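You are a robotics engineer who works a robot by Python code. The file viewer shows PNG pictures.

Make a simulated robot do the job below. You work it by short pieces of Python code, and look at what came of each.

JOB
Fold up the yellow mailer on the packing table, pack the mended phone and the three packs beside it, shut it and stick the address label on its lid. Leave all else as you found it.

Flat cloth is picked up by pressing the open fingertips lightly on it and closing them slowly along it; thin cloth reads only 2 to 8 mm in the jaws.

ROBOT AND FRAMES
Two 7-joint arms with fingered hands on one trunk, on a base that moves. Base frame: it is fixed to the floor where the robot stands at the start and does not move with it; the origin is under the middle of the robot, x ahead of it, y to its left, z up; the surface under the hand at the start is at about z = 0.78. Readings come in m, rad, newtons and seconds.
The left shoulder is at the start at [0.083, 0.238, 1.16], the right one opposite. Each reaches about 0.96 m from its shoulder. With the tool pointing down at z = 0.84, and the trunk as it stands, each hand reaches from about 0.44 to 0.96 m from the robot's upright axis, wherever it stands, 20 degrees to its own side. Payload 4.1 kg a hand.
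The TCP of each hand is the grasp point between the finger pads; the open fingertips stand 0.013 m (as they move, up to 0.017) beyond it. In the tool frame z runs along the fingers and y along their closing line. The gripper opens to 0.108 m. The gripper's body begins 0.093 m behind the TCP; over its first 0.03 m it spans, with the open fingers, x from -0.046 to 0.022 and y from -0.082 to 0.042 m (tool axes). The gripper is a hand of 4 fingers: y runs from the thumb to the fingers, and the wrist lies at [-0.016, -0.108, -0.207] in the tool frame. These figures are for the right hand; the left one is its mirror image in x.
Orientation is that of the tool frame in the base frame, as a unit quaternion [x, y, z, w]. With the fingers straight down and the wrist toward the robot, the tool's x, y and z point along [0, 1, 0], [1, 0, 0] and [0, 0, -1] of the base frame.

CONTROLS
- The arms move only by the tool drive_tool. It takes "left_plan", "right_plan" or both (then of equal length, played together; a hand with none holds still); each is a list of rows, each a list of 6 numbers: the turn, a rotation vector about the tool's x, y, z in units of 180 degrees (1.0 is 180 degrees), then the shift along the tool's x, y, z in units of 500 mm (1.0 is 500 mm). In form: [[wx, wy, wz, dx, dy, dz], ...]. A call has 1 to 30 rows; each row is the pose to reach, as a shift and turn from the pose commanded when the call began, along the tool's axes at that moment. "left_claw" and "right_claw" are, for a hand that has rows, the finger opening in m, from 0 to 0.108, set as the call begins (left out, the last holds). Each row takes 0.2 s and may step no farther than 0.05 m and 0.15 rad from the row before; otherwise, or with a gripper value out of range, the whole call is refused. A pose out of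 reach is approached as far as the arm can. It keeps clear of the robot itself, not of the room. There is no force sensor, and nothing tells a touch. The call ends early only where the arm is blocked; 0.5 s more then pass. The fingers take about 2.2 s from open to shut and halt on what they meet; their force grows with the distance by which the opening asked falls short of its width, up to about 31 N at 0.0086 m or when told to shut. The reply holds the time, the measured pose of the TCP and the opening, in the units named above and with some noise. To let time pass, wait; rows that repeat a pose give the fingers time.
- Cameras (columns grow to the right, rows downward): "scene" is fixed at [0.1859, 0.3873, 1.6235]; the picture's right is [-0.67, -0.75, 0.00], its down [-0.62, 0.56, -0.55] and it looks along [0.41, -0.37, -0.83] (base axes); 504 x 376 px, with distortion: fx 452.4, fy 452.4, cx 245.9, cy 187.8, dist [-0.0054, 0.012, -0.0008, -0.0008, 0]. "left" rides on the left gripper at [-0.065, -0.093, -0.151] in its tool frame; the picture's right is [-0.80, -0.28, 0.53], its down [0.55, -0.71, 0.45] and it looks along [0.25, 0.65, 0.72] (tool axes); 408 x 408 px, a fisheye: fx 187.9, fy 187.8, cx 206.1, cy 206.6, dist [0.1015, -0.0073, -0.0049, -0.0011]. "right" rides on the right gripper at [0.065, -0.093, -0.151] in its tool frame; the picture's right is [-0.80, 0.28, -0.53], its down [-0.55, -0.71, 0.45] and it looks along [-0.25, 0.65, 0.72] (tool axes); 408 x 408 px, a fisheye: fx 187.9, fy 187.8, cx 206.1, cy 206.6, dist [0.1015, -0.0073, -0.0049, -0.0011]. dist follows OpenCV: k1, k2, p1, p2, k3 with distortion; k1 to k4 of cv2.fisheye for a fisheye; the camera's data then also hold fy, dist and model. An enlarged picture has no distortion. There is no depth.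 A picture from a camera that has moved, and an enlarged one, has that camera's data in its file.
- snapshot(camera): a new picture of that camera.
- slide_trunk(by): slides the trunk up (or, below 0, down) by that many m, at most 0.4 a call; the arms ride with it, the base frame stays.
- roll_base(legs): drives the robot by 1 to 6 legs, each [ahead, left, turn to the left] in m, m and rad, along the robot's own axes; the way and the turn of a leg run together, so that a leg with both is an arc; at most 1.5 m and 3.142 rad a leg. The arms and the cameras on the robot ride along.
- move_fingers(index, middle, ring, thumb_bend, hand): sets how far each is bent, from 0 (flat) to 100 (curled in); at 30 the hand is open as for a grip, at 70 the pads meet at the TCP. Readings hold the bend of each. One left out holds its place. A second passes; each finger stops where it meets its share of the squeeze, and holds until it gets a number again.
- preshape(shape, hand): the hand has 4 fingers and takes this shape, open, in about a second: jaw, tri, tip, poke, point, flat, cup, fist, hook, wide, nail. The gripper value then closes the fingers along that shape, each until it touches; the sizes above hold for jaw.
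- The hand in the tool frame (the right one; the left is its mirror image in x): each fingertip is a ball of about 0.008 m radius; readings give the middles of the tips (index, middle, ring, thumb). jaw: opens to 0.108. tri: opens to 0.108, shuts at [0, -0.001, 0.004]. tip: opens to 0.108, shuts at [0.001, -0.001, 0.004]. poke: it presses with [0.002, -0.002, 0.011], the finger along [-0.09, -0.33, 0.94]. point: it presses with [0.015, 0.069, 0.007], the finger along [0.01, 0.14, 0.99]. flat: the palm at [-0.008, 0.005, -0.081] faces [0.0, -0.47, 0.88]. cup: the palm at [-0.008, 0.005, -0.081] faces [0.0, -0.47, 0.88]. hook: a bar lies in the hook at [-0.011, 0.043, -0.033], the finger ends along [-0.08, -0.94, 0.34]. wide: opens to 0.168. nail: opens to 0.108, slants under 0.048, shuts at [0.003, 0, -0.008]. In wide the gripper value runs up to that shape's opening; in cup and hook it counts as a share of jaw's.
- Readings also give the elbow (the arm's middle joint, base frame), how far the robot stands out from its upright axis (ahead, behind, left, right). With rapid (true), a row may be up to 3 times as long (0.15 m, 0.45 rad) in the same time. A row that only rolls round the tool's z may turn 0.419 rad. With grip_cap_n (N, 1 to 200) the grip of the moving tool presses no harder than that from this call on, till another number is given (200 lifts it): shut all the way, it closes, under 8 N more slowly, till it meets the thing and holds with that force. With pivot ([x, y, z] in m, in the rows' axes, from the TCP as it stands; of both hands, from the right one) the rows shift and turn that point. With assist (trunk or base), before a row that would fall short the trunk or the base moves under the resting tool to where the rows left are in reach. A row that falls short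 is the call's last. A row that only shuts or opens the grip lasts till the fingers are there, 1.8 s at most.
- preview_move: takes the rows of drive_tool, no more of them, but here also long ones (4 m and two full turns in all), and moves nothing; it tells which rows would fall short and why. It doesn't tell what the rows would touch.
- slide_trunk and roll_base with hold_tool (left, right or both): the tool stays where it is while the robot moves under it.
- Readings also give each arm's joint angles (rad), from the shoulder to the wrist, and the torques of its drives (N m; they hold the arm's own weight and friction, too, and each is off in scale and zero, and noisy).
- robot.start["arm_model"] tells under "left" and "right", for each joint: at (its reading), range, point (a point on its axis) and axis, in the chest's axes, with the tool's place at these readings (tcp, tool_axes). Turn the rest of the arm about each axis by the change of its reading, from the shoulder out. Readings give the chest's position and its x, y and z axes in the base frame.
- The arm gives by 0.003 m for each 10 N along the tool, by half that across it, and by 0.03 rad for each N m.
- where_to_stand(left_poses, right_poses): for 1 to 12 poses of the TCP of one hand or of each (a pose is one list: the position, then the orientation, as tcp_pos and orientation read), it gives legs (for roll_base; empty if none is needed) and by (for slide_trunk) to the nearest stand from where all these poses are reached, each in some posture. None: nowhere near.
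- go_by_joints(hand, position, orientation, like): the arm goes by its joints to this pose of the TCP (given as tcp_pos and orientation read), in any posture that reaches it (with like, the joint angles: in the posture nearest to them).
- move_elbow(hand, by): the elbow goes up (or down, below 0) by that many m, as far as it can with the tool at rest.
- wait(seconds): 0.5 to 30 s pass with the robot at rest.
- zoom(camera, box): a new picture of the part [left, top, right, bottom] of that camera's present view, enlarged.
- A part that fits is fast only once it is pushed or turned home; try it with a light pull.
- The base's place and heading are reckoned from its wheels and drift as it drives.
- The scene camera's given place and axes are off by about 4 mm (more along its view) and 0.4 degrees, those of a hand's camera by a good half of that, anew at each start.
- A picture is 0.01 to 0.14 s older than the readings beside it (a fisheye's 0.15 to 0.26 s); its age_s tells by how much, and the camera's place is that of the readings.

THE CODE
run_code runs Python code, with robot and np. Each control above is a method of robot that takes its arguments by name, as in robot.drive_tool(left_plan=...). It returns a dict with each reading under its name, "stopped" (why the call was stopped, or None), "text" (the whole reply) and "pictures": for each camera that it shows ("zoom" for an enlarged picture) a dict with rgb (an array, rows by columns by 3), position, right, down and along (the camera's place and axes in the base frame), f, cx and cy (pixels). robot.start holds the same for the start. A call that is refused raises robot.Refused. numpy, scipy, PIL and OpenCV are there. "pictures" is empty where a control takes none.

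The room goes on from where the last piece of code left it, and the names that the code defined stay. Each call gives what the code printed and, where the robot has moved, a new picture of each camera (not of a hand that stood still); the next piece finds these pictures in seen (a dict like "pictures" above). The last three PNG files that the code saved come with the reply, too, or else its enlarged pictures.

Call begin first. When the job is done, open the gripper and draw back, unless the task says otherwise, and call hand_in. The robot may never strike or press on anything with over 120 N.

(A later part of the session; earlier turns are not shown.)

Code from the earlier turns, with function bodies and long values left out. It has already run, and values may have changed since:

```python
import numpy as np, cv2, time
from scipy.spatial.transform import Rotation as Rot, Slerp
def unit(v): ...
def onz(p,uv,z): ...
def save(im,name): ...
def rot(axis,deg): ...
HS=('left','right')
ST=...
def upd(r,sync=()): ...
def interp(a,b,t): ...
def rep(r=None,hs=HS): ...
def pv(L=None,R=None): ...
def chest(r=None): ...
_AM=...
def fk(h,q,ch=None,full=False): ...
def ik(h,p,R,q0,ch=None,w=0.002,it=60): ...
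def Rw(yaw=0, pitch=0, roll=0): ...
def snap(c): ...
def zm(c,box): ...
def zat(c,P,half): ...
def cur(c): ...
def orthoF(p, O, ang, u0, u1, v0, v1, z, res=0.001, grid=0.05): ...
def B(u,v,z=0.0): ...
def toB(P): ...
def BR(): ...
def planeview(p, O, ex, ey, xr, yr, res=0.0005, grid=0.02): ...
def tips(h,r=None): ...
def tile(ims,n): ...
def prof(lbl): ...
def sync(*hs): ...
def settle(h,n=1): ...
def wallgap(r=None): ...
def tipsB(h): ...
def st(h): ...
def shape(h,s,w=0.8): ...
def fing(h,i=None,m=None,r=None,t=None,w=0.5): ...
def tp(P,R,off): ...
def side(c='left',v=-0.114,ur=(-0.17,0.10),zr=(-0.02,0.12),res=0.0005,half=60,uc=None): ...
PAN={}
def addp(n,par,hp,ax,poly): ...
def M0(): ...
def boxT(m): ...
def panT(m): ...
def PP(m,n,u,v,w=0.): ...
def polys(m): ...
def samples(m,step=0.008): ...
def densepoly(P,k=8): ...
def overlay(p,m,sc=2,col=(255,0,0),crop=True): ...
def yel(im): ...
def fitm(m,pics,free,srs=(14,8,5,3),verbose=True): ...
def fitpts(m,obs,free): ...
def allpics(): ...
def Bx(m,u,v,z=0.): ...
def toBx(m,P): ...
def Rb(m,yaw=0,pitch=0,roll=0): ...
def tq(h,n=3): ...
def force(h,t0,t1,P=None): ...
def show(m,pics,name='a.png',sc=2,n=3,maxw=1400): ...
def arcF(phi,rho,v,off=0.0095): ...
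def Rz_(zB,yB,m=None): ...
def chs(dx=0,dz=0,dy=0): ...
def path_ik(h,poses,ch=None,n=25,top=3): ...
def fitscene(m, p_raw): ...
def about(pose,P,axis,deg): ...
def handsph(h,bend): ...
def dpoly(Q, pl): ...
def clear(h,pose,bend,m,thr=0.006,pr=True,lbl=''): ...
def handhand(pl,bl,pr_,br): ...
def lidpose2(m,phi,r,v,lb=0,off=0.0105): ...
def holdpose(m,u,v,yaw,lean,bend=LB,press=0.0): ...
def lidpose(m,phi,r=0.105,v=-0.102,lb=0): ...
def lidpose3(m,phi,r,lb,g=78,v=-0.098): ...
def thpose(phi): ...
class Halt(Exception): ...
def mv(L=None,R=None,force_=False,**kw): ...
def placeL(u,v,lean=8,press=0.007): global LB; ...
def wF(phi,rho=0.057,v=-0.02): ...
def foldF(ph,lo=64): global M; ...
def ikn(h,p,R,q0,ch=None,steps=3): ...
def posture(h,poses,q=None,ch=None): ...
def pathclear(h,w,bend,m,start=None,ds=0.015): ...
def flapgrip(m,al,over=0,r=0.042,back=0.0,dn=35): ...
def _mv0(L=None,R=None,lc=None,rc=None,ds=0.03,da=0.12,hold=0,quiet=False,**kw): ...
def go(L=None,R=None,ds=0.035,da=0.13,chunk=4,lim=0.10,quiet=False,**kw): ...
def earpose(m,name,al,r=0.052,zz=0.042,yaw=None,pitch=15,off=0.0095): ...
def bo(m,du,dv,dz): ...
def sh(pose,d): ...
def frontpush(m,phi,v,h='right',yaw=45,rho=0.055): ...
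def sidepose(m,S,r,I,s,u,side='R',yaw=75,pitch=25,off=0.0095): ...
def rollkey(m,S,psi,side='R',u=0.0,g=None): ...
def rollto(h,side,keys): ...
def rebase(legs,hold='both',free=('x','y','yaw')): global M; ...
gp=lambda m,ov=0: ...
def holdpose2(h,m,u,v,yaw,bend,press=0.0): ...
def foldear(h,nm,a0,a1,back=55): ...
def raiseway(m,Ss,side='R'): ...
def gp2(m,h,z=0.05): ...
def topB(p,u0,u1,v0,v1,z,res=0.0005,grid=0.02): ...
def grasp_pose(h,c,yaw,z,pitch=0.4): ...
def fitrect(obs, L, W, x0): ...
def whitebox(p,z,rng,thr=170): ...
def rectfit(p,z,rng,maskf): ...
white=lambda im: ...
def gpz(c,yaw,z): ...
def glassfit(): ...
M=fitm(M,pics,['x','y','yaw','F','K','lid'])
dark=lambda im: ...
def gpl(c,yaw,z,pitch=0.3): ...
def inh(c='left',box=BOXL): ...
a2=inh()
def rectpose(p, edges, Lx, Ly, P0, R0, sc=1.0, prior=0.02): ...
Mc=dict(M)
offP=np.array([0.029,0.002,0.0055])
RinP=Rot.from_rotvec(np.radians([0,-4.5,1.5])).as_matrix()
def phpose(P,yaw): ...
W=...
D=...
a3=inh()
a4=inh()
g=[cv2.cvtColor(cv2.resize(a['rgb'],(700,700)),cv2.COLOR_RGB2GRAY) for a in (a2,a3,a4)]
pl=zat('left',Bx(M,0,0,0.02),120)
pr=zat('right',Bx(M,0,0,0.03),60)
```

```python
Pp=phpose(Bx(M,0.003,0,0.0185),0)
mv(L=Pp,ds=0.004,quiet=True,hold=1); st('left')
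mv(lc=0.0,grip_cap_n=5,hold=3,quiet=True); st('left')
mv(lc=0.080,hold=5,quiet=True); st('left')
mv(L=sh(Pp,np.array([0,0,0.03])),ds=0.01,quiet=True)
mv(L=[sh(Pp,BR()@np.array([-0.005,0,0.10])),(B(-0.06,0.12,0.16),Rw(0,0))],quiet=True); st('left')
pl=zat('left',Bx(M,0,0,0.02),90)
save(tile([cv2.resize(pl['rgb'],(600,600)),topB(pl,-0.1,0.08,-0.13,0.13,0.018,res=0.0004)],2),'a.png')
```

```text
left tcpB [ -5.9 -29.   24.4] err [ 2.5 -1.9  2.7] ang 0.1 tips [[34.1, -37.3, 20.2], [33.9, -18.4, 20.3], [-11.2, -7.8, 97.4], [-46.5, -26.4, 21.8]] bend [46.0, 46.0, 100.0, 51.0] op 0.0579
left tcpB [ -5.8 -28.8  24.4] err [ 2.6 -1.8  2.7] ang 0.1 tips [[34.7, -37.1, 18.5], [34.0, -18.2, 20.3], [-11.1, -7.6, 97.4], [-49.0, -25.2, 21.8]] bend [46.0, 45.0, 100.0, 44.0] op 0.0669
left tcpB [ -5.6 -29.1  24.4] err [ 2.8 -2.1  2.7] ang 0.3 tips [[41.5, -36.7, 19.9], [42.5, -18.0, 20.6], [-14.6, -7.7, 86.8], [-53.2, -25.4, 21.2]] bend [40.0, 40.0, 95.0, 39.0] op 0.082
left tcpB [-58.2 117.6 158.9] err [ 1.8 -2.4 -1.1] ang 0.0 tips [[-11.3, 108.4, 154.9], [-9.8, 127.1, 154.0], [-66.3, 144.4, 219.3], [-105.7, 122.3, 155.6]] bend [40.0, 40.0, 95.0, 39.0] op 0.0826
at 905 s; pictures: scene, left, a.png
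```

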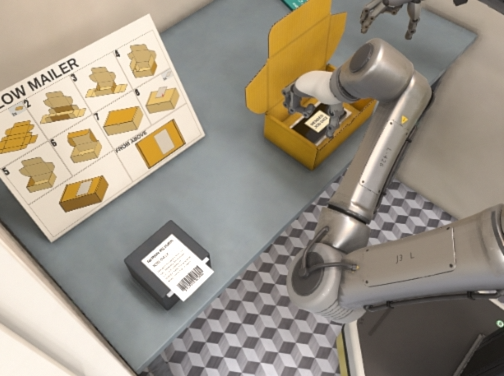

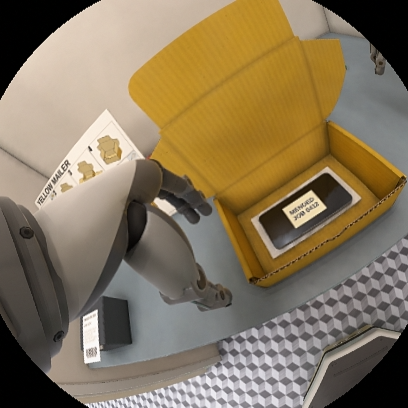

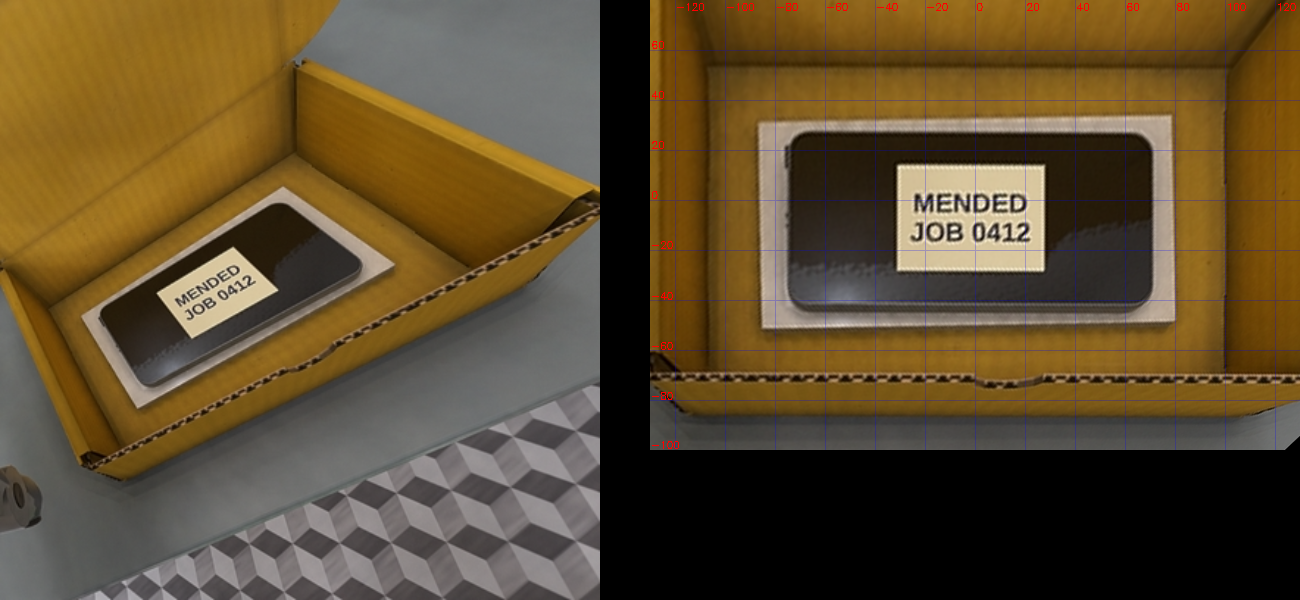

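```python
r=ST.last
for k,v in r.items():
    if k not in ('pictures','text'): print(k,v)
for h in HS:
    p,R,pts,axs=fk(h,r[h+'_joint angles'],full=True); print(h,np.round(toB(pts),3), np.round(_AM[h]['rg'],2).tolist())
print(toB(chest()[0]))
```

```text
stopped None
time_s 904.8
left_tcp_pos [0.5546, -0.1417, 0.9389]
left_orientation [0.676, 0.736, 0.0, 0.0]
left_opening 0.0826
left_shape tri
left_bend [40.0, 40.0, 95.0, 39.0]
left_fingertips [[-0.0092, 0.0469, 0.004], [0.0095, 0.0484, 0.0049], [0.0268, -0.0081, -0.0604], [0.0047, -0.0475, 0.0033]]
left_joint angles [0.504, 0.456, -0.853, 2.231, 0.133, -1.824, 1.098]
left_joint torques [20.91, 2.9, 4.83, 4.17, -1.21, 0.14, 0.02]
left_elbow [0.2832, 0.1127, 0.9773]
right_tcp_pos [0.6471, -0.5138, 0.9083]
right_orientation [0.463, 0.885, 0.039, 0.02]
right_opening 0.0962
right_shape tri
right_bend [34.0, 35.0, 95.0, 35.0]
right_fingertips [[0.0086, 0.0557, 0.0042], [-0.0082, 0.0554, 0.0048], [-0.0268, -0.0071, -0.0602], [-0.0068, -0.0549, 0.0032]]
right_joint angles [0.232, 0.653, -0.234, 2.065, 0.728, -1.281, 0.063]
right_joint torques [12.37, 7.44, 7.05, 8.14, -0.78, 0.77, -0.18]
right_elbow [0.254, -0.7214, 0.983]
left joints allow a turn about the tool's z of [4.712, -0.349]
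trunk travel left (down, up) [-0.781, 0.159]
robot x, y, heading [0.0305, -0.2801, 0.081]
stands out [0.67, 0.289, 0.444, 0.544]
chest position [0.034, -0.278, 1.2742]
chest axes [[0.9968, 0.0797, -0.0033], [-0.0797, 0.9968, 0.0009], [0.0034, -0.0007, 1.0]]
left [[-0.522  0.192  0.495]
 [-0.511  0.265  0.497]
 [-0.456  0.311  0.408]
 [-0.308  0.394  0.198]
 [-0.262  0.298  0.228]
 [-0.171  0.135  0.368]
 [-0.138  0.135  0.324]] [[-1.15, 2.97], [-0.4, 2.57], [-2.57, 2.57], [0.03, 2.51], [-2.86, 2.86], [-2.01, 2.01], [-3.0, 3.0]]
right [[-0.524 -0.139  0.494]
 [-0.52  -0.213  0.495]
 [-0.495 -0.282  0.407]
 [-0.408 -0.435  0.202]
 [-0.308 -0.395  0.228]
 [-0.105 -0.338  0.328]
 [-0.073 -0.319  0.287]] [[-1.15, 2.97], [-0.4, 2.57], [-2.57, 2.57], [0.03, 2.51], [-2.86, 2.86], [-2.01, 2.01], [-3.0, 3.0]]
[-0.5885  0.0263  0.4942]
at 905 s; pictures: none, as the robot has not moved
```

```python
W=[(B(0.08,-0.27,0.16),Rw(35,15)),(B(0.22,-0.22,0.2),Rw(40,25))]
print(posture('right',[interp(ST.cmd['right'],W[0],t) for t in np.linspace(0,1,5)]+[interp(W[0],W[1],t) for t in np.linspace(0,1,5)]))
print(pathclear('right',W,[34,35,95,35],Mc))
go(R=W)
pr=snap('right')
z1=zat('right',B(0.48,0.3,0.02),34); z2=zat('right',B(0.356,-0.36,0.01),60)
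save(tile([cv2.resize(z['rgb'],(700,700)) for z in (z1,z2)],2),'a.png')
```

```text
{'err': 0.0, 'mg': 0.46, 'j': 4, 'q4max': 2.05, 'q4min': 1.37, 'wr': 0.61, 'gap': 0.09, 'qend': [0.7, 0.55, -0.23, 1.37, 1.12, -0.94, -0.46]}
(99, None)
right p [ 0.8592 -0.4539  0.9792] err_mm [-1.4  0.4 -0.8] ang 0.3 open 0.0962 q [ 0.68  0.42 -0.04  1.4   0.99 -1.09 -0.53] elb [ 0.4  -0.61  1.03]
wallgap {'left': 0.211, 'right': 0.191}
at 908 s; pictures: scene, right, a.png
```

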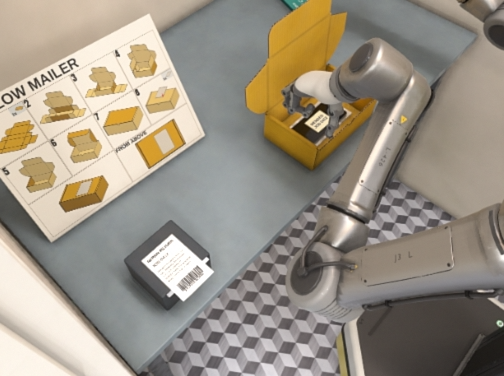

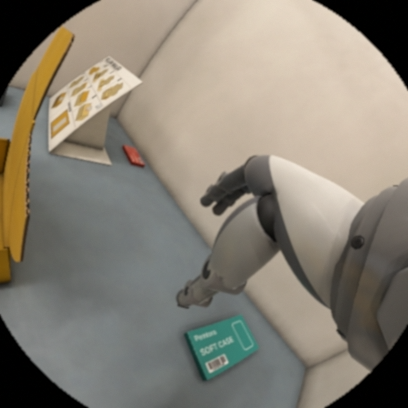

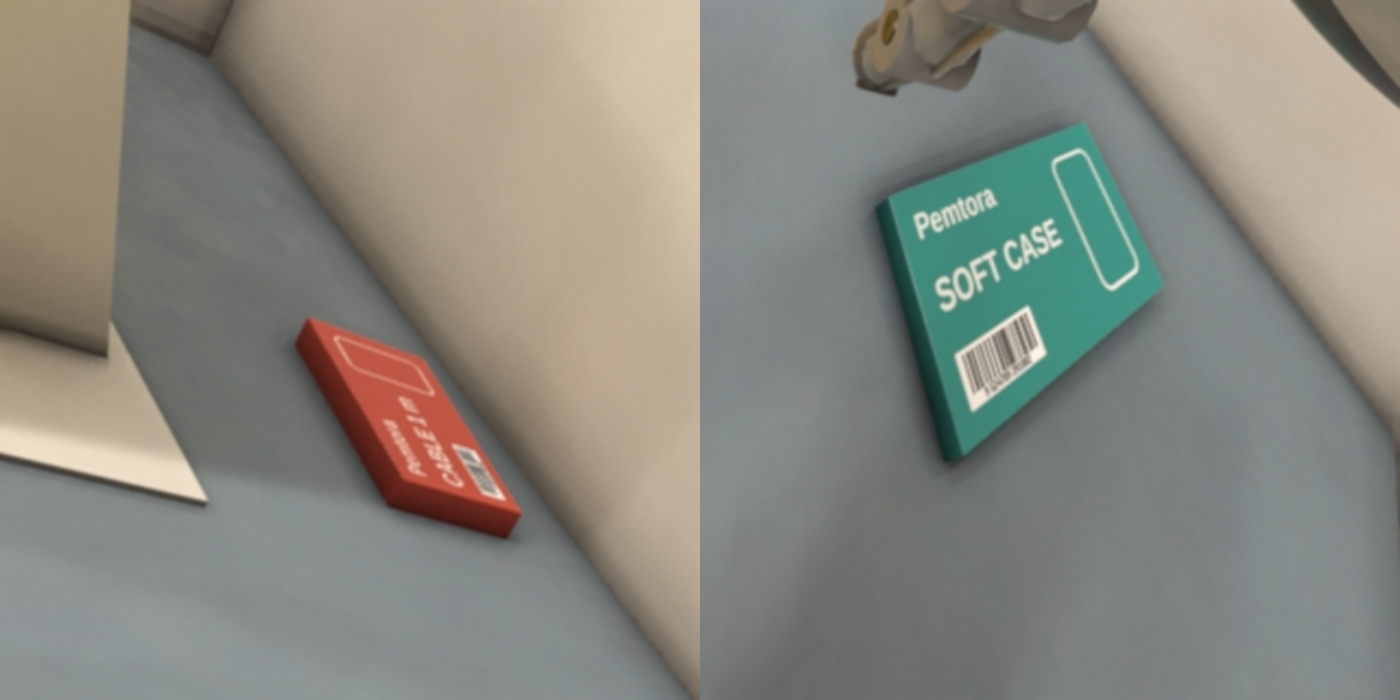

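```python
def Z(p,uv,z,S=700): 
    s=p['rgb'].shape[1]/S; return np.round(toB(onz(p,np.array(uv,float)*s,0.78+z)),4)
print('cable bottom',Z(z1,[(295,344),(388,507),(510,538)],0))
for t in (0.012,0.016,0.02): print('top',t,Z(z1,[(308,319),(402,479),(521,514),(420,356)],t).tolist())
print('board foot',Z(z1,[(207,501),(110,320),(0,457),(106,356)],0.002))
print('wall foot',Z(z1,[(215,60),(400,290),(690,690)],0))
print('case bottom',Z(z2,[(175,207),(249,461)],0))
for t in (0.01,0.012,0.014): print('top',t,Z(z2,[(189,196),(265,455),(465,285),(385,124)],t).tolist())
zb=zat('right',B(0.27,0.3,0.12),60)
save(cv2.resize(zb['rgb'],(800,800)),'a.png')
```

```text
cable bottom [[0.4711 0.3535 0.    ]
 [0.4592 0.2343 0.    ]
 [0.5178 0.2312 0.    ]]
top 0.012 [[0.473, 0.3563, 0.012], [0.4615, 0.2381, 0.012], [0.5177, 0.2329, 0.012], [0.5292, 0.3554, 0.012]]
top 0.016 [[0.4674, 0.3476, 0.016], [0.456, 0.2311, 0.016], [0.5114, 0.2259, 0.016], [0.5228, 0.3467, 0.016]]
top 0.02 [[0.4617, 0.3389, 0.02], [0.4505, 0.224, 0.02], [0.5051, 0.2189, 0.02], [0.5163, 0.338, 0.02]]
board foot [[0.3734 0.2079 0.002 ]
 [0.3807 0.322  0.002 ]
 [0.3072 0.2089 0.002 ]
 [0.369  0.2929 0.002 ]]
wall foot [[0.5633 0.6751 0.    ]
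 [0.5718 0.4509 0.    ]
 [0.5616 0.1381 0.    ]]
case bottom [[ 0.2986 -0.2947  0.    ]
 [ 0.2731 -0.3794  0.    ]]
top 0.01 [[0.3005, -0.2947, 0.01], [0.2733, -0.3797, 0.01], [0.4356, -0.4328, 0.01], [0.4622, -0.349, 0.01]]
top 0.012 [[0.2988, -0.2945, 0.012], [0.2718, -0.3789, 0.012], [0.433, -0.4316, 0.012], [0.4595, -0.3484, 0.012]]
top 0.014 [[0.2972, -0.2943, 0.014], [0.2704, -0.3781, 0.014], [0.4304, -0.4305, 0.014], [0.4567, -0.3478, 0.014]]
at 908 s; pictures: a.png
```

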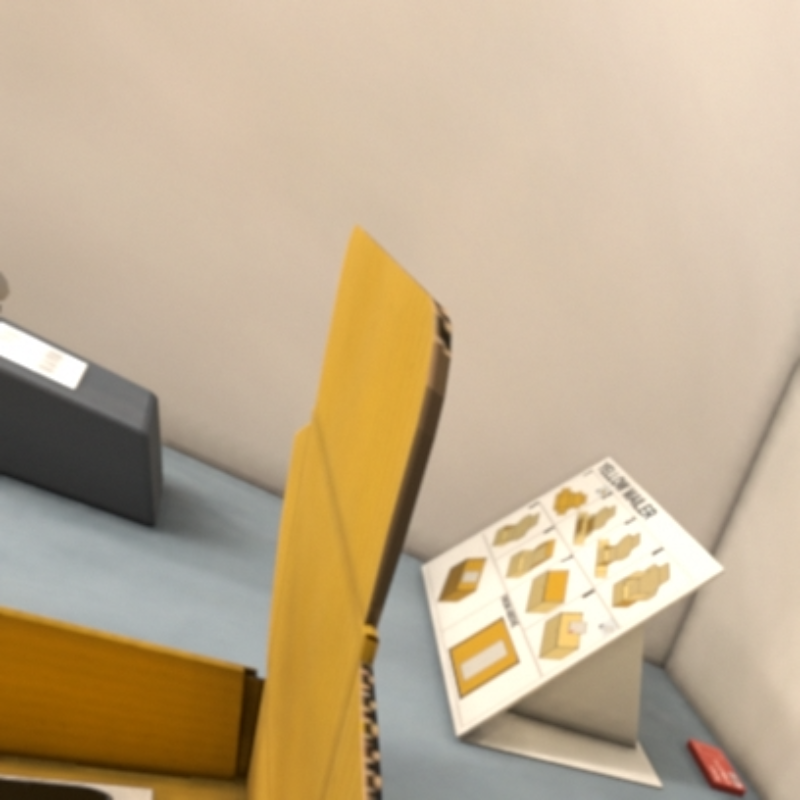

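```python
src='''
def _quad(Q,P):
    # distance of points Q to planar convex polygon P (3D)
    P=np.array(P,float); ex=unit(P[1]-P[0]); n=unit(np.cross(P[1]-P[0],P[2]-P[0])); R=np.c_[ex,np.cross(n,ex),n]
    return dpoly((Q-P[0])@R,(P-P[0])@R)
BOARD=[[0.168,0.208,0],[0.195,0.635,0],[0.352,0.63,0.266],[0.325,0.203,0.266]]
STRUT=[[0.25,0.293,0],[0.372,0.293,0],[0.33,0.293,0.2],[0.29,0.293,0.2]]
WALLU=0.557
def obst(Wp,r,m,names,table=True):
    Q=toB(Wp); out={}
    def put(k,d): i=d.argmin(); out[k]=(round(float(d[i])*1000),names[i])
    put('board',_quad(Q,BOARD)-r); put('strut',_quad(Q,STRUT)-r)
    put('back',WALLU-Q[:,0]-r); put('rwall',Q[:,1]+0.605-r); put('lwall',0.685-Q[:,1]-r)
    lo=np.array([-0.11,0.45,0]); hi=np.array([0.022,0.572,0.072]); put('disp',np.linalg.norm(np.maximum(0,np.maximum(lo-Q,Q-hi)),axis=1)-r)
    if table:
        lo=np.array([-0.131,-0.6,-0.04]); hi=np.array([0.6,0.68,0]); put('table',np.linalg.norm(np.maximum(0,np.maximum(lo-Q,Q-hi)),axis=1)-r)
    if m is not None:
        T=panT(m); put('box',np.min([dpoly((Wp-T[k][1])@T[k][0],p['poly']) for k,p in PAN.items()],0)-r)
    return out
def armsph(h,q,ch=None):
    p,R,pts,axs=fk(h,q,ch,True); P=[];r=[];n=[]
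    for t in np.linspace(0,1,8): P.append(pts[1]*(1-t)+pts[3]*t); r.append(0.065); n.append('upper')
    for s in (-0.02,0.02): P.append(pts[3]+axs[3]*s); r.append(0.062); n.append('elbow')
    for t in np.linspace(0,1,7): P.append(pts[4]*(1-t)+pts[5]*t); r.append(0.05); n.append('fore')
    for s in (-0.025,0.025): P.append(pts[5]+axs[5]*s); r.append(0.052); n.append('wrist')
    return n,np.array(P),np.array(r)
def armclear(h,q,m,ch=None):
    n,P,r=armsph(h,q,ch); return obst(P,r,m,n)
def handclear(h,pose,bend,m):
    n,P,r=handsph(h,bend); return obst(P@pose[1].T+pose[0],r,m,n)
def worst(o,skip=()):
    k=min((k for k in o if k not in skip),key=lambda k:o[k][0]); return (o[k][0],k,o[k][1])
def chB(u,v,z,hd=0):
    return (B(u,v,z),BR()@rot([0,0,1],hd+1e-9))
def swivels(h,pose,ch,q0,n=14,step=0.12):
    q,e=ik(h,pose[0],pose[1],q0,ch)
    if e>1e-3: return []
    out=[q]; rg=_AM[h]['rg']
    for sg in (1,-1):
        qq=q.copy(); prev=None; seq=[]
        for i in range(n):
            pp,RR,pts,axs=fk(h,qq,ch,True); J=np.vstack([np.cross(axs,pp-pts).T,axs.T]); nv=np.linalg.svd(J)[2][-1]
            nv=nv*sg*np.sign(nv[2]+1e-9) if prev is None else nv*np.sign(nv@prev)
            prev=nv; qq,e=ik(h,pose[0],pose[1],qq+step*nv,ch)
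            if e>1e-3 or np.minimum(qq-rg[:,0],rg[:,1]-qq).min()<0.08: break
            seq.append(qq.copy())
        out=out+seq if sg==1 else seq[::-1]+out
    return out
'''
open('h14.py','w').write(src); exec(src)
bt=[42,95,95,42]
for yaw in (-4,10,25):
  for roll in (25,40,55):
    R=Rw(yaw,0,roll); G=(B(0.489,0.252,0.011),R)
    o=handclear('right',G,bt,Mc); print(yaw,roll,'wrist',toB(G[0]+R@np.array([-.016,-.108,-.207])).round(3),{k:o[k] for k in ('board','back','table')})
```

```text
-4 25 wrist [0.374 0.158 0.192] {'board': (34, 'fore'), 'back': (7, 'iM'), 'table': (-2, 'tT')}
-4 40 wrist [0.371 0.115 0.159] {'board': (72, 'fore'), 'back': (8, 'iM'), 'table': (-3, 'tT')}
-4 55 wrist [0.369 0.081 0.117] {'board': (91, 'cam'), 'back': (8, 'iM'), 'table': (-3, 'tT')}
10 25 wrist [0.4   0.133 0.192] {'board': (67, 'fore'), 'back': (8, 'iP'), 'table': (-2, 'tT')}
10 40 wrist [0.408 0.09  0.159] {'board': (91, 'cam'), 'back': (6, 'iP'), 'table': (-3, 'tT')}
10 55 wrist [0.414 0.057 0.117] {'board': (117, 'cam'), 'back': (4, 'iP'), 'table': (-3, 'tT')}
25 25 wrist [0.434 0.114 0.192] {'board': (87, 'cam'), 'back': (-2, 'rP'), 'table': (-2, 'tT')}
25 40 wrist [0.453 0.075 0.159] {'board': (112, 'cam'), 'back': (-8, 'rP'), 'table': (-3, 'tT')}
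25 55 wrist [0.467 0.044 0.117] {'board': (148, 'cam'), 'back': (-11, 'rP'), 'table': (-3, 'tT')}
at 908 s; pictures: none, as the robot has not moved
```

```python
t0=time.time(); res=[]
q0=np.array([1.0,0.3,0.3,0.8,0.3,-0.3,0.0])
for yaw,roll in ((-4,25),(-4,40),(8,30)):
  G=(B(0.489,0.252,0.011),Rw(yaw,0,roll))
  for cu in (-0.33,-0.28,-0.23):
    for cv in (-0.05,0.03,0.11):
      for cz in (0.42,0.5,0.57):
        ch=chB(cu,cv,cz); S=swivels('right',G,ch,q0,n=8,step=0.2)
        if not S: continue
        sc=[worst(armclear('right',q,Mc,ch)) for q in S]; i=int(np.argmax([s[0] for s in sc]))
        res.append((sc[i][0],yaw,roll,cu,cv,cz,sc[i],np.round(S[i],2).tolist(),[s[0] for s in sc]))
res.sort(key=lambda t:-t[0])
for r_ in res[:25]: print(r_[1:])
print(len(res),time.time()-t0)
```

```text
(-4, 40, -0.23, 0.03, 0.42, (3, 'box', 'upper'), [1.01, 0.08, -1.32, 1.02, 0.28, -0.6, 1.95], [3, -15, -35, -53, -64, -52, -62, -63, -58])
(8, 30, -0.23, 0.11, 0.57, (2, 'box', 'upper'), [0.9, -0.32, 0.08, 0.36, 0.23, -0.45, 0.23], [-20, -26, -29, -30, -28, -23, -15, -6, 2])
(8, 30, -0.23, 0.03, 0.42, (-4, 'box', 'upper'), [1.1, 0.06, -1.31, 0.97, 0.6, -0.62, 1.48], [-4, -12, -19, -33, -49, -61, -59, -51, -58])
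(8, 30, -0.28, 0.11, 0.5, (-8, 'box', 'elbow'), [1.13, -0.24, -0.27, 0.16, 0.66, -0.44, 0.29], [-40, -46, -51, -55, -56, -50, -40, -27, -18, -12, -8, -8, -9, -11, -13])
(-4, 25, -0.23, 0.03, 0.42, (-9, 'box', 'upper'), [1.17, 0.03, -1.46, 0.98, 0.5, -0.8, 1.84], [-9, -18, -27, -35, -49, -60, -59, -54, -60])
(-4, 25, -0.23, 0.11, 0.57, (-27, 'box', 'upper'), [0.8, -0.37, -0.06, 0.41, -0.35, -0.44, 0.94], [-27])
(-4, 40, -0.28, 0.11, 0.42, (-36, 'box', 'elbow'), [0.79, -0.35, 0.05, 0.9, 0.06, -0.78, 0.61], [-52, -50, -61, -62, -58, -57, -49, -42, -36])
(-4, 25, -0.23, 0.11, 0.5, (-38, 'box', 'upper'), [0.91, 0.09, -1.25, 0.97, 0.29, -0.72, 1.66], [-38, -54, -65, -53, -59, -60, -60, -60, -53])
(8, 30, -0.23, 0.11, 0.42, (-38, 'box', 'upper'), [0.92, 0.19, -1.08, 1.2, 0.54, -0.75, 1.27], [-38, -42, -49, -60, -59, -51, -61, -63, -60])
(-4, 40, -0.23, 0.11, 0.42, (-39, 'box', 'upper'), [0.84, 0.21, -1.09, 1.24, 0.29, -0.68, 1.68], [-39, -53, -65, -52, -62, -64, -61, -50, -41])
(-4, 40, -0.23, 0.11, 0.5, (-39, 'box', 'elbow'), [0.62, -0.36, -0.04, 0.92, 0.06, -0.66, 0.59], [-59, -55, -57, -58, -62, -61, -52, -45, -39])
(-4, 25, -0.33, 0.11, 0.42, (-42, 'box', 'upper'), [1.28, -0.24, -0.99, 0.12, 0.86, -0.49, 0.95], [-53, -59, -61, -64, -59, -61, -58, -55, -51, -47, -45, -43, -42])
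(-4, 25, -0.23, 0.11, 0.42, (-44, 'box', 'upper'), [0.85, 0.07, -0.96, 1.19, 0.25, -0.98, 1.41], [-47, -49, -44, -57, -60, -54, -58, -61, -58])
(-4, 40, -0.33, 0.11, 0.42, (-44, 'box', 'elbow'), [1.08, -0.28, 0.18, 0.43, 0.17, -0.56, 0.55], [-59, -60, -56, -52, -49, -46, -45, -44, -44, -45])
(-4, 40, -0.23, 0.11, 0.57, (-45, 'box', 'elbow'), [0.74, -0.34, 0.04, 0.54, 0.16, -0.38, 0.48], [-56, -61, -59, -57, -59, -57, -54, -49, -45])
(8, 30, -0.23, 0.11, 0.5, (-45, 'box', 'upper'), [0.87, 0.09, -1.1, 0.95, 0.53, -0.56, 1.19], [-45, -57, -63, -54, -55, -61, -61, -63, -60])
(-4, 25, -0.28, 0.11, 0.42, (-47, 'box', 'upper'), [0.95, -0.01, -0.88, 0.92, 0.32, -0.86, 1.29], [-64, -57, -47, -56, -58, -63, -61, -55, -49])
(8, 30, -0.28, 0.11, 0.42, (-47, 'box', 'elbow'), [0.93, -0.02, -0.7, 0.88, 0.56, -0.77, 0.84], [-62, -54, -47, -55, -61, -62, -63, -60, -60])
(8, 30, -0.23, 0.03, 0.5, (-49, 'box', 'elbow'), [0.94, -0.37, -0.23, 0.44, 0.16, -0.53, 0.63], [-49])
(-4, 40, -0.28, 0.11, 0.5, (-50, 'box', 'elbow'), [0.89, -0.33, 0.16, 0.54, 0.12, -0.49, 0.49], [-59, -62, -62, -58, -61, -57, -54, -51, -50])
(-4, 40, -0.23, -0.05, 0.42, (-50, 'box', 'elbow'), [0.97, -0.37, -0.63, 0.53, 0.03, -0.53, 1.42], [-50])
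(-4, 25, -0.28, 0.11, 0.5, (-52, 'box', 'elbow'), [0.98, -0.35, 0.05, 0.37, -0.26, -0.54, 0.83], [-52])
(-4, 25, -0.23, -0.05, 0.42, (-54, 'box', 'upper'), [1.24, -0.37, -1.33, 0.34, 0.61, -0.63, 1.59], [-54])
(8, 30, -0.23, -0.05, 0.42, (-54, 'box', 'upper'), [1.18, -0.37, -0.84, 0.33, 0.55, -0.53, 1.04], [-54])
(8, 30, -0.28, 0.03, 0.42, (-56, 'box', 'elbow'), [1.23, -0.34, -0.19, 0.22, 0.36, -0.54, 0.57], [-56])
29 8.1710524559021
at 908 s; pictures: none, as the robot has not moved
```

```python
t0=time.time(); res=[]
ML=dict(Mc,x=-10,y=270); MR=dict(Mc,x=-10,y=-340)
for yaw,roll in ((-4,30),(-4,42)):
  G=(B(0.489,0.252,0.011),Rw(yaw,0,roll))
  for hd in (15,30,45):
   for cu in (-0.42,-0.36):
    for cv in (0.0,0.08,0.16):
      for cz in (0.34,0.42,0.5):
        ch=chB(cu,cv,cz,hd); S=[q for q in swivels('right',G,ch,q0,n=6,step=0.25) if q[1]>0.2 and q[3]>0.55]
        if not S: continue
        for nm,mm in (('L',ML),('R',MR)):
            sc=[worst(armclear('right',q,mm,ch)) for q in S]; v=[s[0] for s in sc]
            res.append((min(v),nm,yaw,roll,hd,cu,cv,cz,sc[int(np.argmin(v))],np.round(S[len(S)//2],2).tolist(),v))
res.sort(key=lambda t:-t[0])
for r_ in res[:22]: print(r_[1:])
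print(len(res),time.time()-t0)
```

```text
('L', -4, 42, 30, -0.36, 0.0, 0.5, (63, 'board', 'wrist'), [0.75, 0.22, -0.4, 0.67, 0.26, -0.4, 1.28], [63])
('L', -4, 42, 30, -0.42, 0.0, 0.42, (61, 'board', 'wrist'), [0.93, 0.29, -0.43, 0.57, 0.52, -0.47, 1.11], [61])
('R', -4, 42, 30, -0.42, 0.0, 0.42, (61, 'board', 'wrist'), [0.93, 0.29, -0.43, 0.57, 0.52, -0.47, 1.11], [61])
('L', -4, 42, 30, -0.36, 0.0, 0.42, (61, 'board', 'wrist'), [0.7, 0.2, -0.19, 1.0, 0.21, -0.71, 1.15], [63, 61])
('R', -4, 42, 15, -0.42, 0.16, 0.34, (59, 'board', 'wrist'), [0.94, 0.3, -0.39, 0.86, 0.68, -0.73, 0.89], [60, 59, 59])
('R', -4, 42, 15, -0.36, 0.16, 0.5, (59, 'board', 'wrist'), [0.77, 0.21, -0.46, 0.73, 0.66, -0.44, 0.84], [60, 59])
('R', -4, 42, 30, -0.36, 0.0, 0.5, (58, 'box', 'upper'), [0.75, 0.22, -0.4, 0.67, 0.26, -0.4, 1.28], [58])
('R', -4, 42, 30, -0.42, 0.16, 0.42, (54, 'box', 'elbow'), [0.62, 0.43, -0.08, 1.04, 0.58, -0.73, 0.82], [54, 60, 59, 59, 55])
('L', -4, 42, 15, -0.36, 0.16, 0.42, (51, 'box', 'elbow'), [0.72, 0.26, -0.39, 1.04, 0.51, -0.69, 0.97], [61, 51])
('L', -4, 42, 30, -0.42, 0.0, 0.34, (51, 'box', 'elbow'), [0.89, 0.28, -0.19, 0.86, 0.36, -0.75, 1.08], [62, 61, 51])
('R', -4, 42, 30, -0.36, 0.16, 0.5, (51, 'box', 'elbow'), [0.46, 0.35, -0.09, 1.12, 0.49, -0.63, 0.85], [51, 60, 59, 59])
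('L', -4, 42, 30, -0.36, 0.08, 0.42, (49, 'box', 'elbow'), [0.56, 0.33, -0.19, 1.21, 0.33, -0.77, 1.1], [62, 61, 49])
('L', -4, 42, 15, -0.36, 0.08, 0.34, (48, 'table', 'elbow'), [0.87, 0.24, -0.52, 1.07, 0.44, -0.79, 1.21], [48])
('R', -4, 42, 30, -0.42, 0.08, 0.42, (47, 'box', 'elbow'), [0.75, 0.3, -0.06, 0.87, 0.44, -0.67, 0.85], [47, 60, 59, 59])
('R', -4, 42, 15, -0.36, 0.16, 0.42, (44, 'box', 'elbow'), [0.72, 0.26, -0.39, 1.04, 0.51, -0.69, 0.97], [44, 60])
('R', -4, 42, 30, -0.36, 0.08, 0.5, (44, 'box', 'elbow'), [0.58, 0.29, -0.23, 0.96, 0.36, -0.54, 1.06], [44, 55, 59])
('R', -4, 42, 30, -0.42, 0.16, 0.5, (43, 'board', 'fore'), [0.69, 0.35, 0.02, 0.73, 0.69, -0.55, 0.54], [60, 59, 59, 59, 54, 49, 43])
('L', -4, 42, 30, -0.36, 0.08, 0.5, (42, 'box', 'elbow'), [0.58, 0.29, -0.23, 0.96, 0.36, -0.54, 1.06], [62, 60, 42])
('L', -4, 42, 45, -0.36, 0.0, 0.42, (42, 'box', 'elbow'), [0.46, 0.3, 0.15, 1.3, 0.19, -0.85, 1.04], [56, 47, 43, 42])
('R', -4, 42, 45, -0.42, 0.0, 0.5, (40, 'board', 'fore'), [0.7, 0.28, 0.42, 0.69, 0.29, -0.53, 0.62], [62, 61, 60, 59, 59, 58, 53, 40])
('L', -4, 42, 15, -0.36, 0.16, 0.5, (39, 'box', 'elbow'), [0.77, 0.21, -0.46, 0.73, 0.66, -0.44, 0.84], [54, 39])
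('L', -4, 42, 45, -0.36, 0.0, 0.5, (39, 'box', 'elbow'), [0.46, 0.28, 0.12, 1.07, 0.2, -0.62, 1.02], [64, 62, 60, 39])
152 14.039385557174683
at 908 s; pictures: none, as the robot has not moved
```

```python
cS=np.array([0.3658,-0.3633]); yS=72
GS=gpz(cS,yS,0.012); GC=(B(0.489,0.252,0.011),Rw(-4,0,40))
for cu,cv,cz,hd in ((-0.41,0.0,0.42,33),(-0.39,0.02,0.42,30),(-0.39,0.0,0.42,35),(-0.40,0.0,0.45,35),(-0.39,0.04,0.42,30)):
    ch=chB(cu,cv,cz,hd); print('stand',cu,cv,cz,hd)
    for nm,G,qq in (('case',GS,np.array([0.5,0.8,0,0.9,1.0,-0.9,-0.5])),('cable',GC,q0)):
        S=swivels('right',G,ch,qq,n=8,step=0.2)
        print('  ',nm,[(round(q[1],2),round(q[3],2))+worst(armclear('right',q,ML,ch))[:2] for q in S[::2]])
def fwpose(m,v=0.04,z=0.057): return tp(Bx(m,-0.0755,v,z),Rb(m,0,0),[0,0,0.004])
W=[fwpose(Mc,z=0.12),fwpose(Mc)]+[fwpose(dict(Mc,y=y)) for y in (70,140,210,270)]
print(posture('left',W))
clear('left',W[1],[58,58,95,58],Mc,thr=0.02)
print(handclear('left',W[-1],[58,58,95,58],None))
```

```text
stand -0.41 0.0 0.42 33
   case [(np.float64(1.49), np.float64(1.02), 59, 'rwall'), (np.float64(1.43), np.float64(1.05), 59, 'rwall'), (np.float64(1.34), np.float64(1.08), 59, 'rwall'), (np.float64(1.22), np.float64(1.1), 58, 'rwall'), (np.float64(1.08), np.float64(1.11), 58, 'rwall'), (np.float64(0.95), np.float64(1.11), 58, 'rwall'), (np.float64(0.83), np.float64(1.1), 59, 'rwall'), (np.float64(0.74), np.float64(1.06), 59, 'rwall'), (np.float64(0.69), np.float64(1.01), 60, 'rwall')]
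   cable [(np.float64(0.37), np.float64(0.79), 58, 'board'), (np.float64(0.27), np.float64(0.76), 55, 'board'), (np.float64(0.16), np.float64(0.73), 30, 'box'), (np.float64(0.08), np.float64(0.69), 9, 'box'), (np.float64(0.02), np.float64(0.66), 3, 'box'), (np.float64(-0.01), np.float64(0.63), 6, 'box'), (np.float64(-0.01), np.float64(0.59), 14, 'box'), (np.float64(0.02), np.float64(0.55), 30, 'box'), (np.float64(0.07), np.float64(0.52), 38, 'box')]
stand -0.39 0.02 0.42 30
   case [(np.float64(1.49), np.float64(1.06), 59, 'rwall'), (np.float64(1.43), np.float64(1.09), 59, 'rwall'), (np.float64(1.34), np.float64(1.12), 59, 'rwall'), (np.float64(1.22), np.float64(1.14), 58, 'rwall'), (np.float64(1.07), np.float64(1.15), 58, 'rwall'), (np.float64(0.93), np.float64(1.15), 58, 'rwall'), (np.float64(0.81), np.float64(1.13), 59, 'rwall'), (np.float64(0.72), np.float64(1.1), 59, 'rwall')]
   cable [(np.float64(0.36), np.float64(0.9), 58, 'board'), (np.float64(0.24), np.float64(0.88), 56, 'board'), (np.float64(0.12), np.float64(0.85), 31, 'box'), (np.float64(0.02), np.float64(0.83), 4, 'box'), (np.float64(-0.06), np.float64(0.8), -9, 'box'), (np.float64(-0.1), np.float64(0.77), -10, 'box'), (np.float64(-0.11), np.float64(0.74), -2, 'box'), (np.float64(-0.09), np.float64(0.71), 6, 'box'), (np.float64(-0.04), np.float64(0.68), 12, 'box')]
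stand -0.39 0.0 0.42 35
   case [(np.float64(1.55), np.float64(1.13), 59, 'rwall'), (np.float64(1.48), np.float64(1.16), 59, 'rwall'), (np.float64(1.38), np.float64(1.19), 59, 'rwall'), (np.float64(1.24), np.float64(1.22), 58, 'rwall'), (np.float64(1.09), np.float64(1.23), 58, 'rwall'), (np.float64(0.94), np.float64(1.23), 58, 'rwall'), (np.float64(0.82), np.float64(1.22), 58, 'rwall'), (np.float64(0.72), np.float64(1.2), 59, 'rwall')]
   cable [(np.float64(0.41), np.float64(0.97), 59, 'board'), (np.float64(0.28), np.float64(0.95), 56, 'board'), (np.float64(0.15), np.float64(0.93), 34, 'box'), (np.float64(0.04), np.float64(0.91), 5, 'box'), (np.float64(-0.03), np.float64(0.88), -13, 'box'), (np.float64(-0.08), np.float64(0.86), -16, 'box'), (np.float64(-0.09), np.float64(0.83), -8, 'box'), (np.float64(-0.07), np.float64(0.8), -4, 'box'), (np.float64(-0.01), np.float64(0.77), 2, 'box')]
stand -0.4 0.0 0.45 35
   case [(np.float64(1.47), np.float64(1.01), 60, 'rwall'), (np.float64(1.41), np.float64(1.04), 59, 'rwall'), (np.float64(1.32), np.float64(1.07), 59, 'rwall'), (np.float64(1.2), np.float64(1.1), 59, 'rwall'), (np.float64(1.06), np.float64(1.11), 58, 'rwall'), (np.float64(0.93), np.float64(1.11), 58, 'rwall'), (np.float64(0.81), np.float64(1.09), 59, 'rwall'), (np.float64(0.73), np.float64(1.06), 59, 'rwall'), (np.float64(0.68), np.float64(1.01), 60, 'rwall')]
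   cable [(np.float64(0.38), np.float64(0.8), 58, 'board'), (np.float64(0.27), np.float64(0.78), 56, 'board'), (np.float64(0.17), np.float64(0.76), 31, 'box'), (np.float64(0.08), np.float64(0.73), 10, 'box'), (np.float64(0.02), np.float64(0.7), 6, 'box'), (np.float64(-0.01), np.float64(0.67), 11, 'box'), (np.float64(-0.01), np.float64(0.63), 21, 'box'), (np.float64(0.02), np.float64(0.6), 26, 'box'), (np.float64(0.07), np.float64(0.57), 35, 'box')]
stand -0.39 0.04 0.42 30
   case [(np.float64(1.48), np.float64(0.98), 60, 'rwall'), (np.float64(1.42), np.float64(1.01), 59, 'rwall'), (np.float64(1.34), np.float64(1.04), 59, 'rwall'), (np.float64(1.22), np.float64(1.06), 59, 'rwall'), (np.float64(1.09), np.float64(1.07), 58, 'rwall'), (np.float64(0.96), np.float64(1.07), 59, 'rwall'), (np.float64(0.84), np.float64(1.06), 59, 'rwall'), (np.float64(0.76), np.float64(1.02), 59, 'rwall'), (np.float64(0.71), np.float64(0.97), 60, 'rwall')]
   cable [(np.float64(0.4), np.float64(0.97), 58, 'board'), (np.float64(0.27), np.float64(0.95), 56, 'board'), (np.float64(0.14), np.float64(0.92), 27, 'box'), (np.float64(0.03), np.float64(0.9), -1, 'box'), (np.float64(-0.05), np.float64(0.87), -16, 'box'), (np.float64(-0.1), np.float64(0.84), -20, 'box'), (np.float64(-0.12), np.float64(0.82), -11, 'box'), (np.float64(-0.1), np.float64(0.79), -12, 'box'), (np.float64(-0.05), np.float64(0.76), -7, 'box')]
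{'err': 0.0, 'mg': 0.19, 'j': 6, 'q4max': 2.2, 'q4min': 2.03, 'wr': 0.39, 'gap': 0.1, 'qend': [0.05, 0.71, -0.52, 2.19, 0.18, -1.33, 0.8]}
 {'F:iT': 16, 'F:mT': 16, 'F:rM': 12, 'F:rT': 12, 'F:tT': 13}
{'board': (224, 'mP'), 'strut': (293, 'mP'), 'back': (585, 'mP'), 'rwall': (826, 'cam'), 'lwall': (300, 'fore'), 'disp': (105, 'rM'), 'table': (49, 'iT')}
at 908 s; pictures: none, as the robot has not moved
```

```python
mv(L=[fwpose(Mc,z=0.125)],lc=0.03,grip_cap_n=12,quiet=True,hold=4); settle('left'); st('left')
pl=zat('left',Bx(M,-0.075,0.04,0.08),70)
save(tile([cv2.resize(pl['rgb'],(600,600)),topB(pl,-0.14,0.0,-0.06,0.14,0.078,res=0.0003,grid=0.01)],2),'a.png')
```

```text
left tcpB [-84.7  43.1 129.3] err [0.8 0.5 0.3] ang 0.5 tips [[-62.3, 34.6, 125.2], [-61.1, 51.7, 125.4], [-92.9, 70.3, 189.5], [-108.9, 44.4, 126.1]] bend [59.0, 59.0, 95.0, 58.0] op 0.0309
at 911 s; pictures: scene, left, a.png
```

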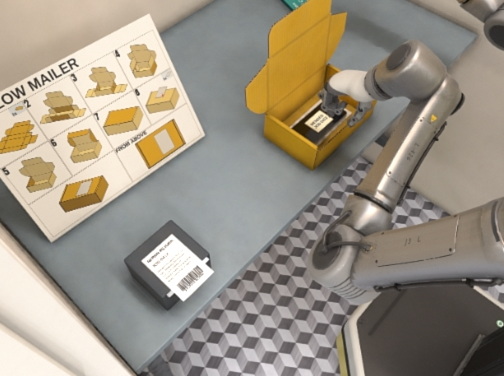

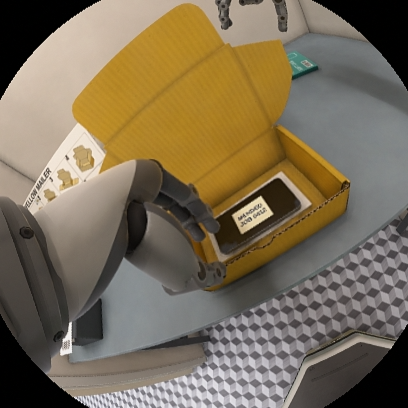

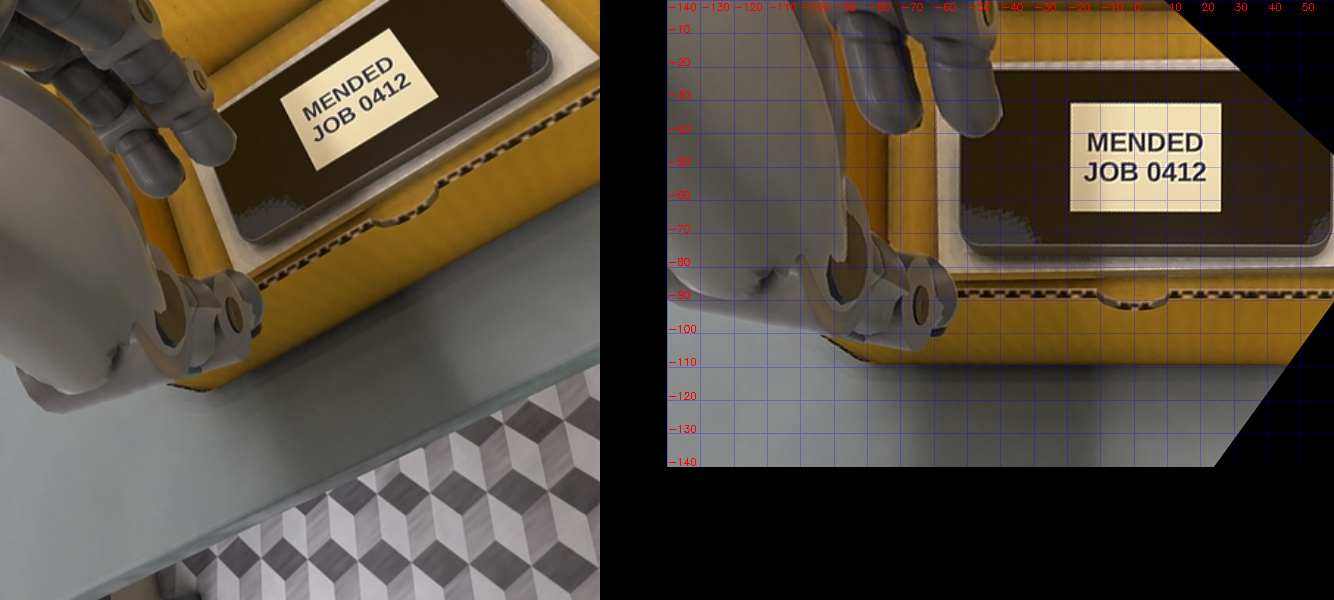

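```python
def fwpose(m,v=0.04,z=0.057): return tp(Bx(m,-0.0765,v,z),Rb(m,0,0),[0,0,0.004])
mv(L=[fwpose(Mc)],ds=0.015,quiet=True,hold=1); st('left')
mv(lc=0.0,grip_cap_n=14,hold=3,quiet=True); st('left')
mv(L=[fwpose(dict(Mc,y=100))],ds=0.012,quiet=True,hold=1); st('left')
pics=allpics(); M1=fitm(dict(M,y=100),pics[:2],['x','y','yaw']); show(M1,pics)
```

```text
left tcpB [-88.3  45.8  61.2] err [-1.8  3.3  0.2] ang 0.5 tips [[-65.9, 37.3, 57.1], [-64.7, 54.4, 57.3], [-96.5, 73.0, 121.4], [-112.5, 47.1, 58.0]] bend [59.0, 59.0, 95.0, 58.0] op 0.0309
left tcpB [-89.   44.1  61.9] err [-2.4  1.5  0.9] ang 0.5 tips [[-82.2, 35.3, 58.1], [-82.2, 52.8, 57.7], [-96.2, 71.1, 130.3], [-96.0, 42.5, 59.5]] bend [70.0, 70.0, 100.0, 70.0] op 0.0008
left tcpB [-88.8 140.5  61.6] err [-2.3  0.3  0.6] ang 0.6 tips [[-82.8, 131.1, 58.2], [-82.0, 149.2, 57.4], [-92.5, 168.8, 132.1], [-96.1, 139.0, 58.6]] bend [71.0, 70.0, 100.0, 70.0] op 0.0008
{'x': -15.1, 'y': 90.6, 'yaw': -5.3} n 379 med 0.44
at 917 s; pictures: scene, left, a.png
```

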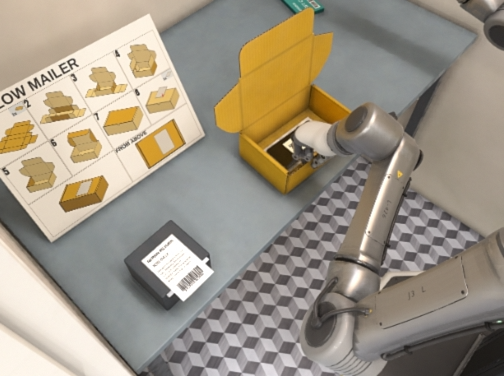

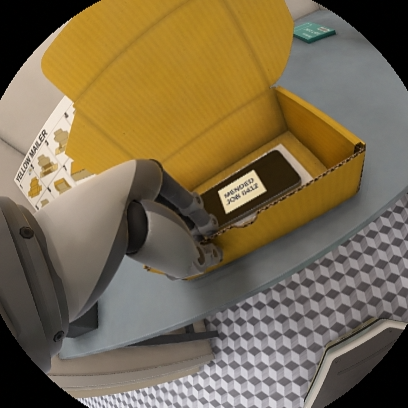

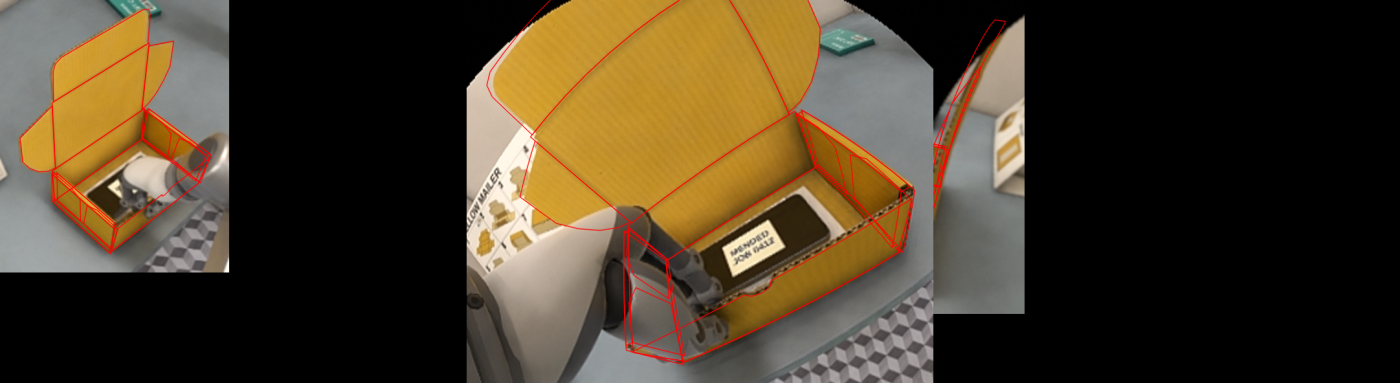

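```python
def fw2(y,yawc): 
    p=fwpose(dict(Mc,y=y)); return about(p,p[0],[0,0,1],yawc)
mv(L=[fw2(190,5)],ds=0.012,quiet=True); st('left')
pics=allpics(); M1=fitm(dict(M1,y=185,yaw=-1,x=-13),pics[:2],['x','y','yaw'])
if abs(M1['yaw'])>8: raise Halt('yaw')
mv(L=[fw2(275,5)],ds=0.012,quiet=True); st('left')
pics=allpics(); M1=fitm(dict(M1,y=270),pics[:2],['x','y','yaw']); show(M1,pics[:2],n=2)
```

```text
left tcpB [-87.8 232.   61.3] err [-1.3  1.8  0.3] ang 0.7 tips [[-81.0, 223.2, 57.9], [-80.5, 242.2, 57.7], [-93.8, 259.8, 131.9], [-94.9, 229.9, 58.3]] bend [71.0, 70.0, 100.0, 70.0] op 0.0015
{'x': -12.9, 'y': 184.7, 'yaw': -2.5} n 365 med 0.65
WALLGAP {'left': 0.048, 'right': 0.191}
left tcpB [-86.9 317.   61.3] err [-0.4  1.8  0.3] ang 0.7 tips [[-80.1, 308.2, 57.9], [-79.7, 327.1, 57.7], [-93.0, 344.8, 131.8], [-94.1, 315.1, 58.1]] bend [71.0, 70.0, 100.0, 70.0] op 0.0016
{'x': -11.0, 'y': 272.2, 'yaw': -0.8} n 374 med 0.64
at 922 s; pictures: scene, left, a.png
```

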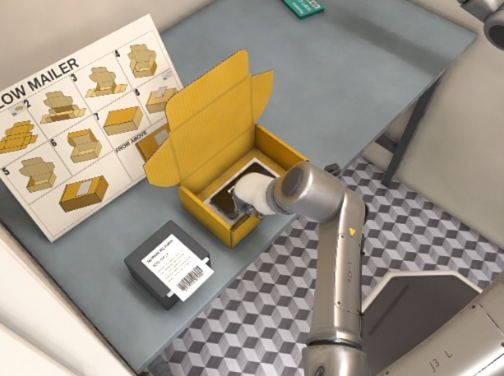

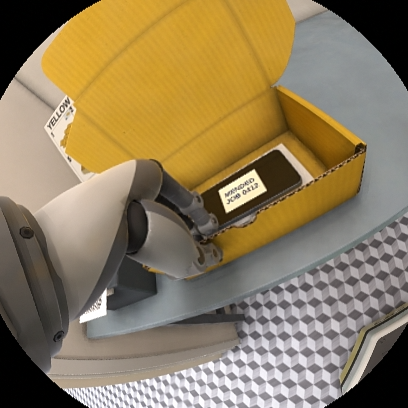

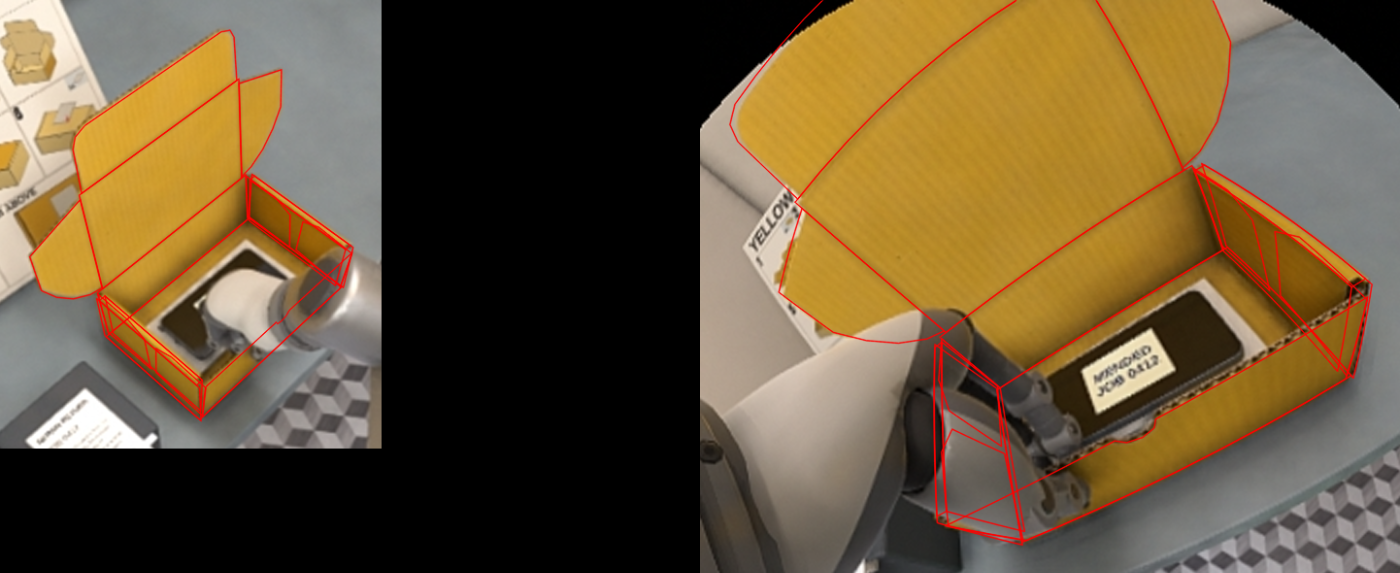

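```python
upd(robot.move_elbow(hand='left',by=-0.08)); print(wallgap())
mv(lc=0.03,hold=4,quiet=True)
p=ST.cmd['left']; mv(L=sh(p,np.array([0,0,0.075])),ds=0.02,quiet=True)
go(L=[(B(-0.07,0.36,0.17),Rw(20,0)),(B(-0.05,0.46,0.17),Rw(35,0))])
pics=allpics(); M=fitm(M1,pics[:2],['x','y','yaw']); Mc=dict(M,z=0,pitch=0,roll=0)
for h in HS: print(h,worst(armclear(h,np.array(ST.last[h+'_joint angles']),Mc)),worst(handclear(h,ST.cmd[h],ST.last[h+'_bend'],Mc)))
ch=chB(-0.39,0.02,0.43,35)
print(posture('left',[ST.cmd['left']],ch=ch))
print(posture('right',[ST.cmd['right']],ch=ch))
```

```text
{'left': 0.134, 'right': 0.191}
Traceback (most recent call last):
  File "code150", line 4, in <module>
    go(L=[(B(-0.07,0.36,0.17),Rw(20,0)),(B(-0.05,0.46,0.17),Rw(35,0))])
    ~~^^^^^^^^^^^^^^^^^^^^^^^^^^^^^^^^^^^^^^^^^^^^^^^^^^^^^^^^^^^^^^^^^
Halt: posture left {'err': 0.0, 'mg': 0.16, 'j': 4, 'q4max': 2.35, 'q4min': 2.31, 'wr': 0.5, 'gap': 0.02, 'qend': [0.25, 1.06, -0.54, 2.31, 0.4, -1.59, 1.36]}
at 927 s; pictures: scene, left
```

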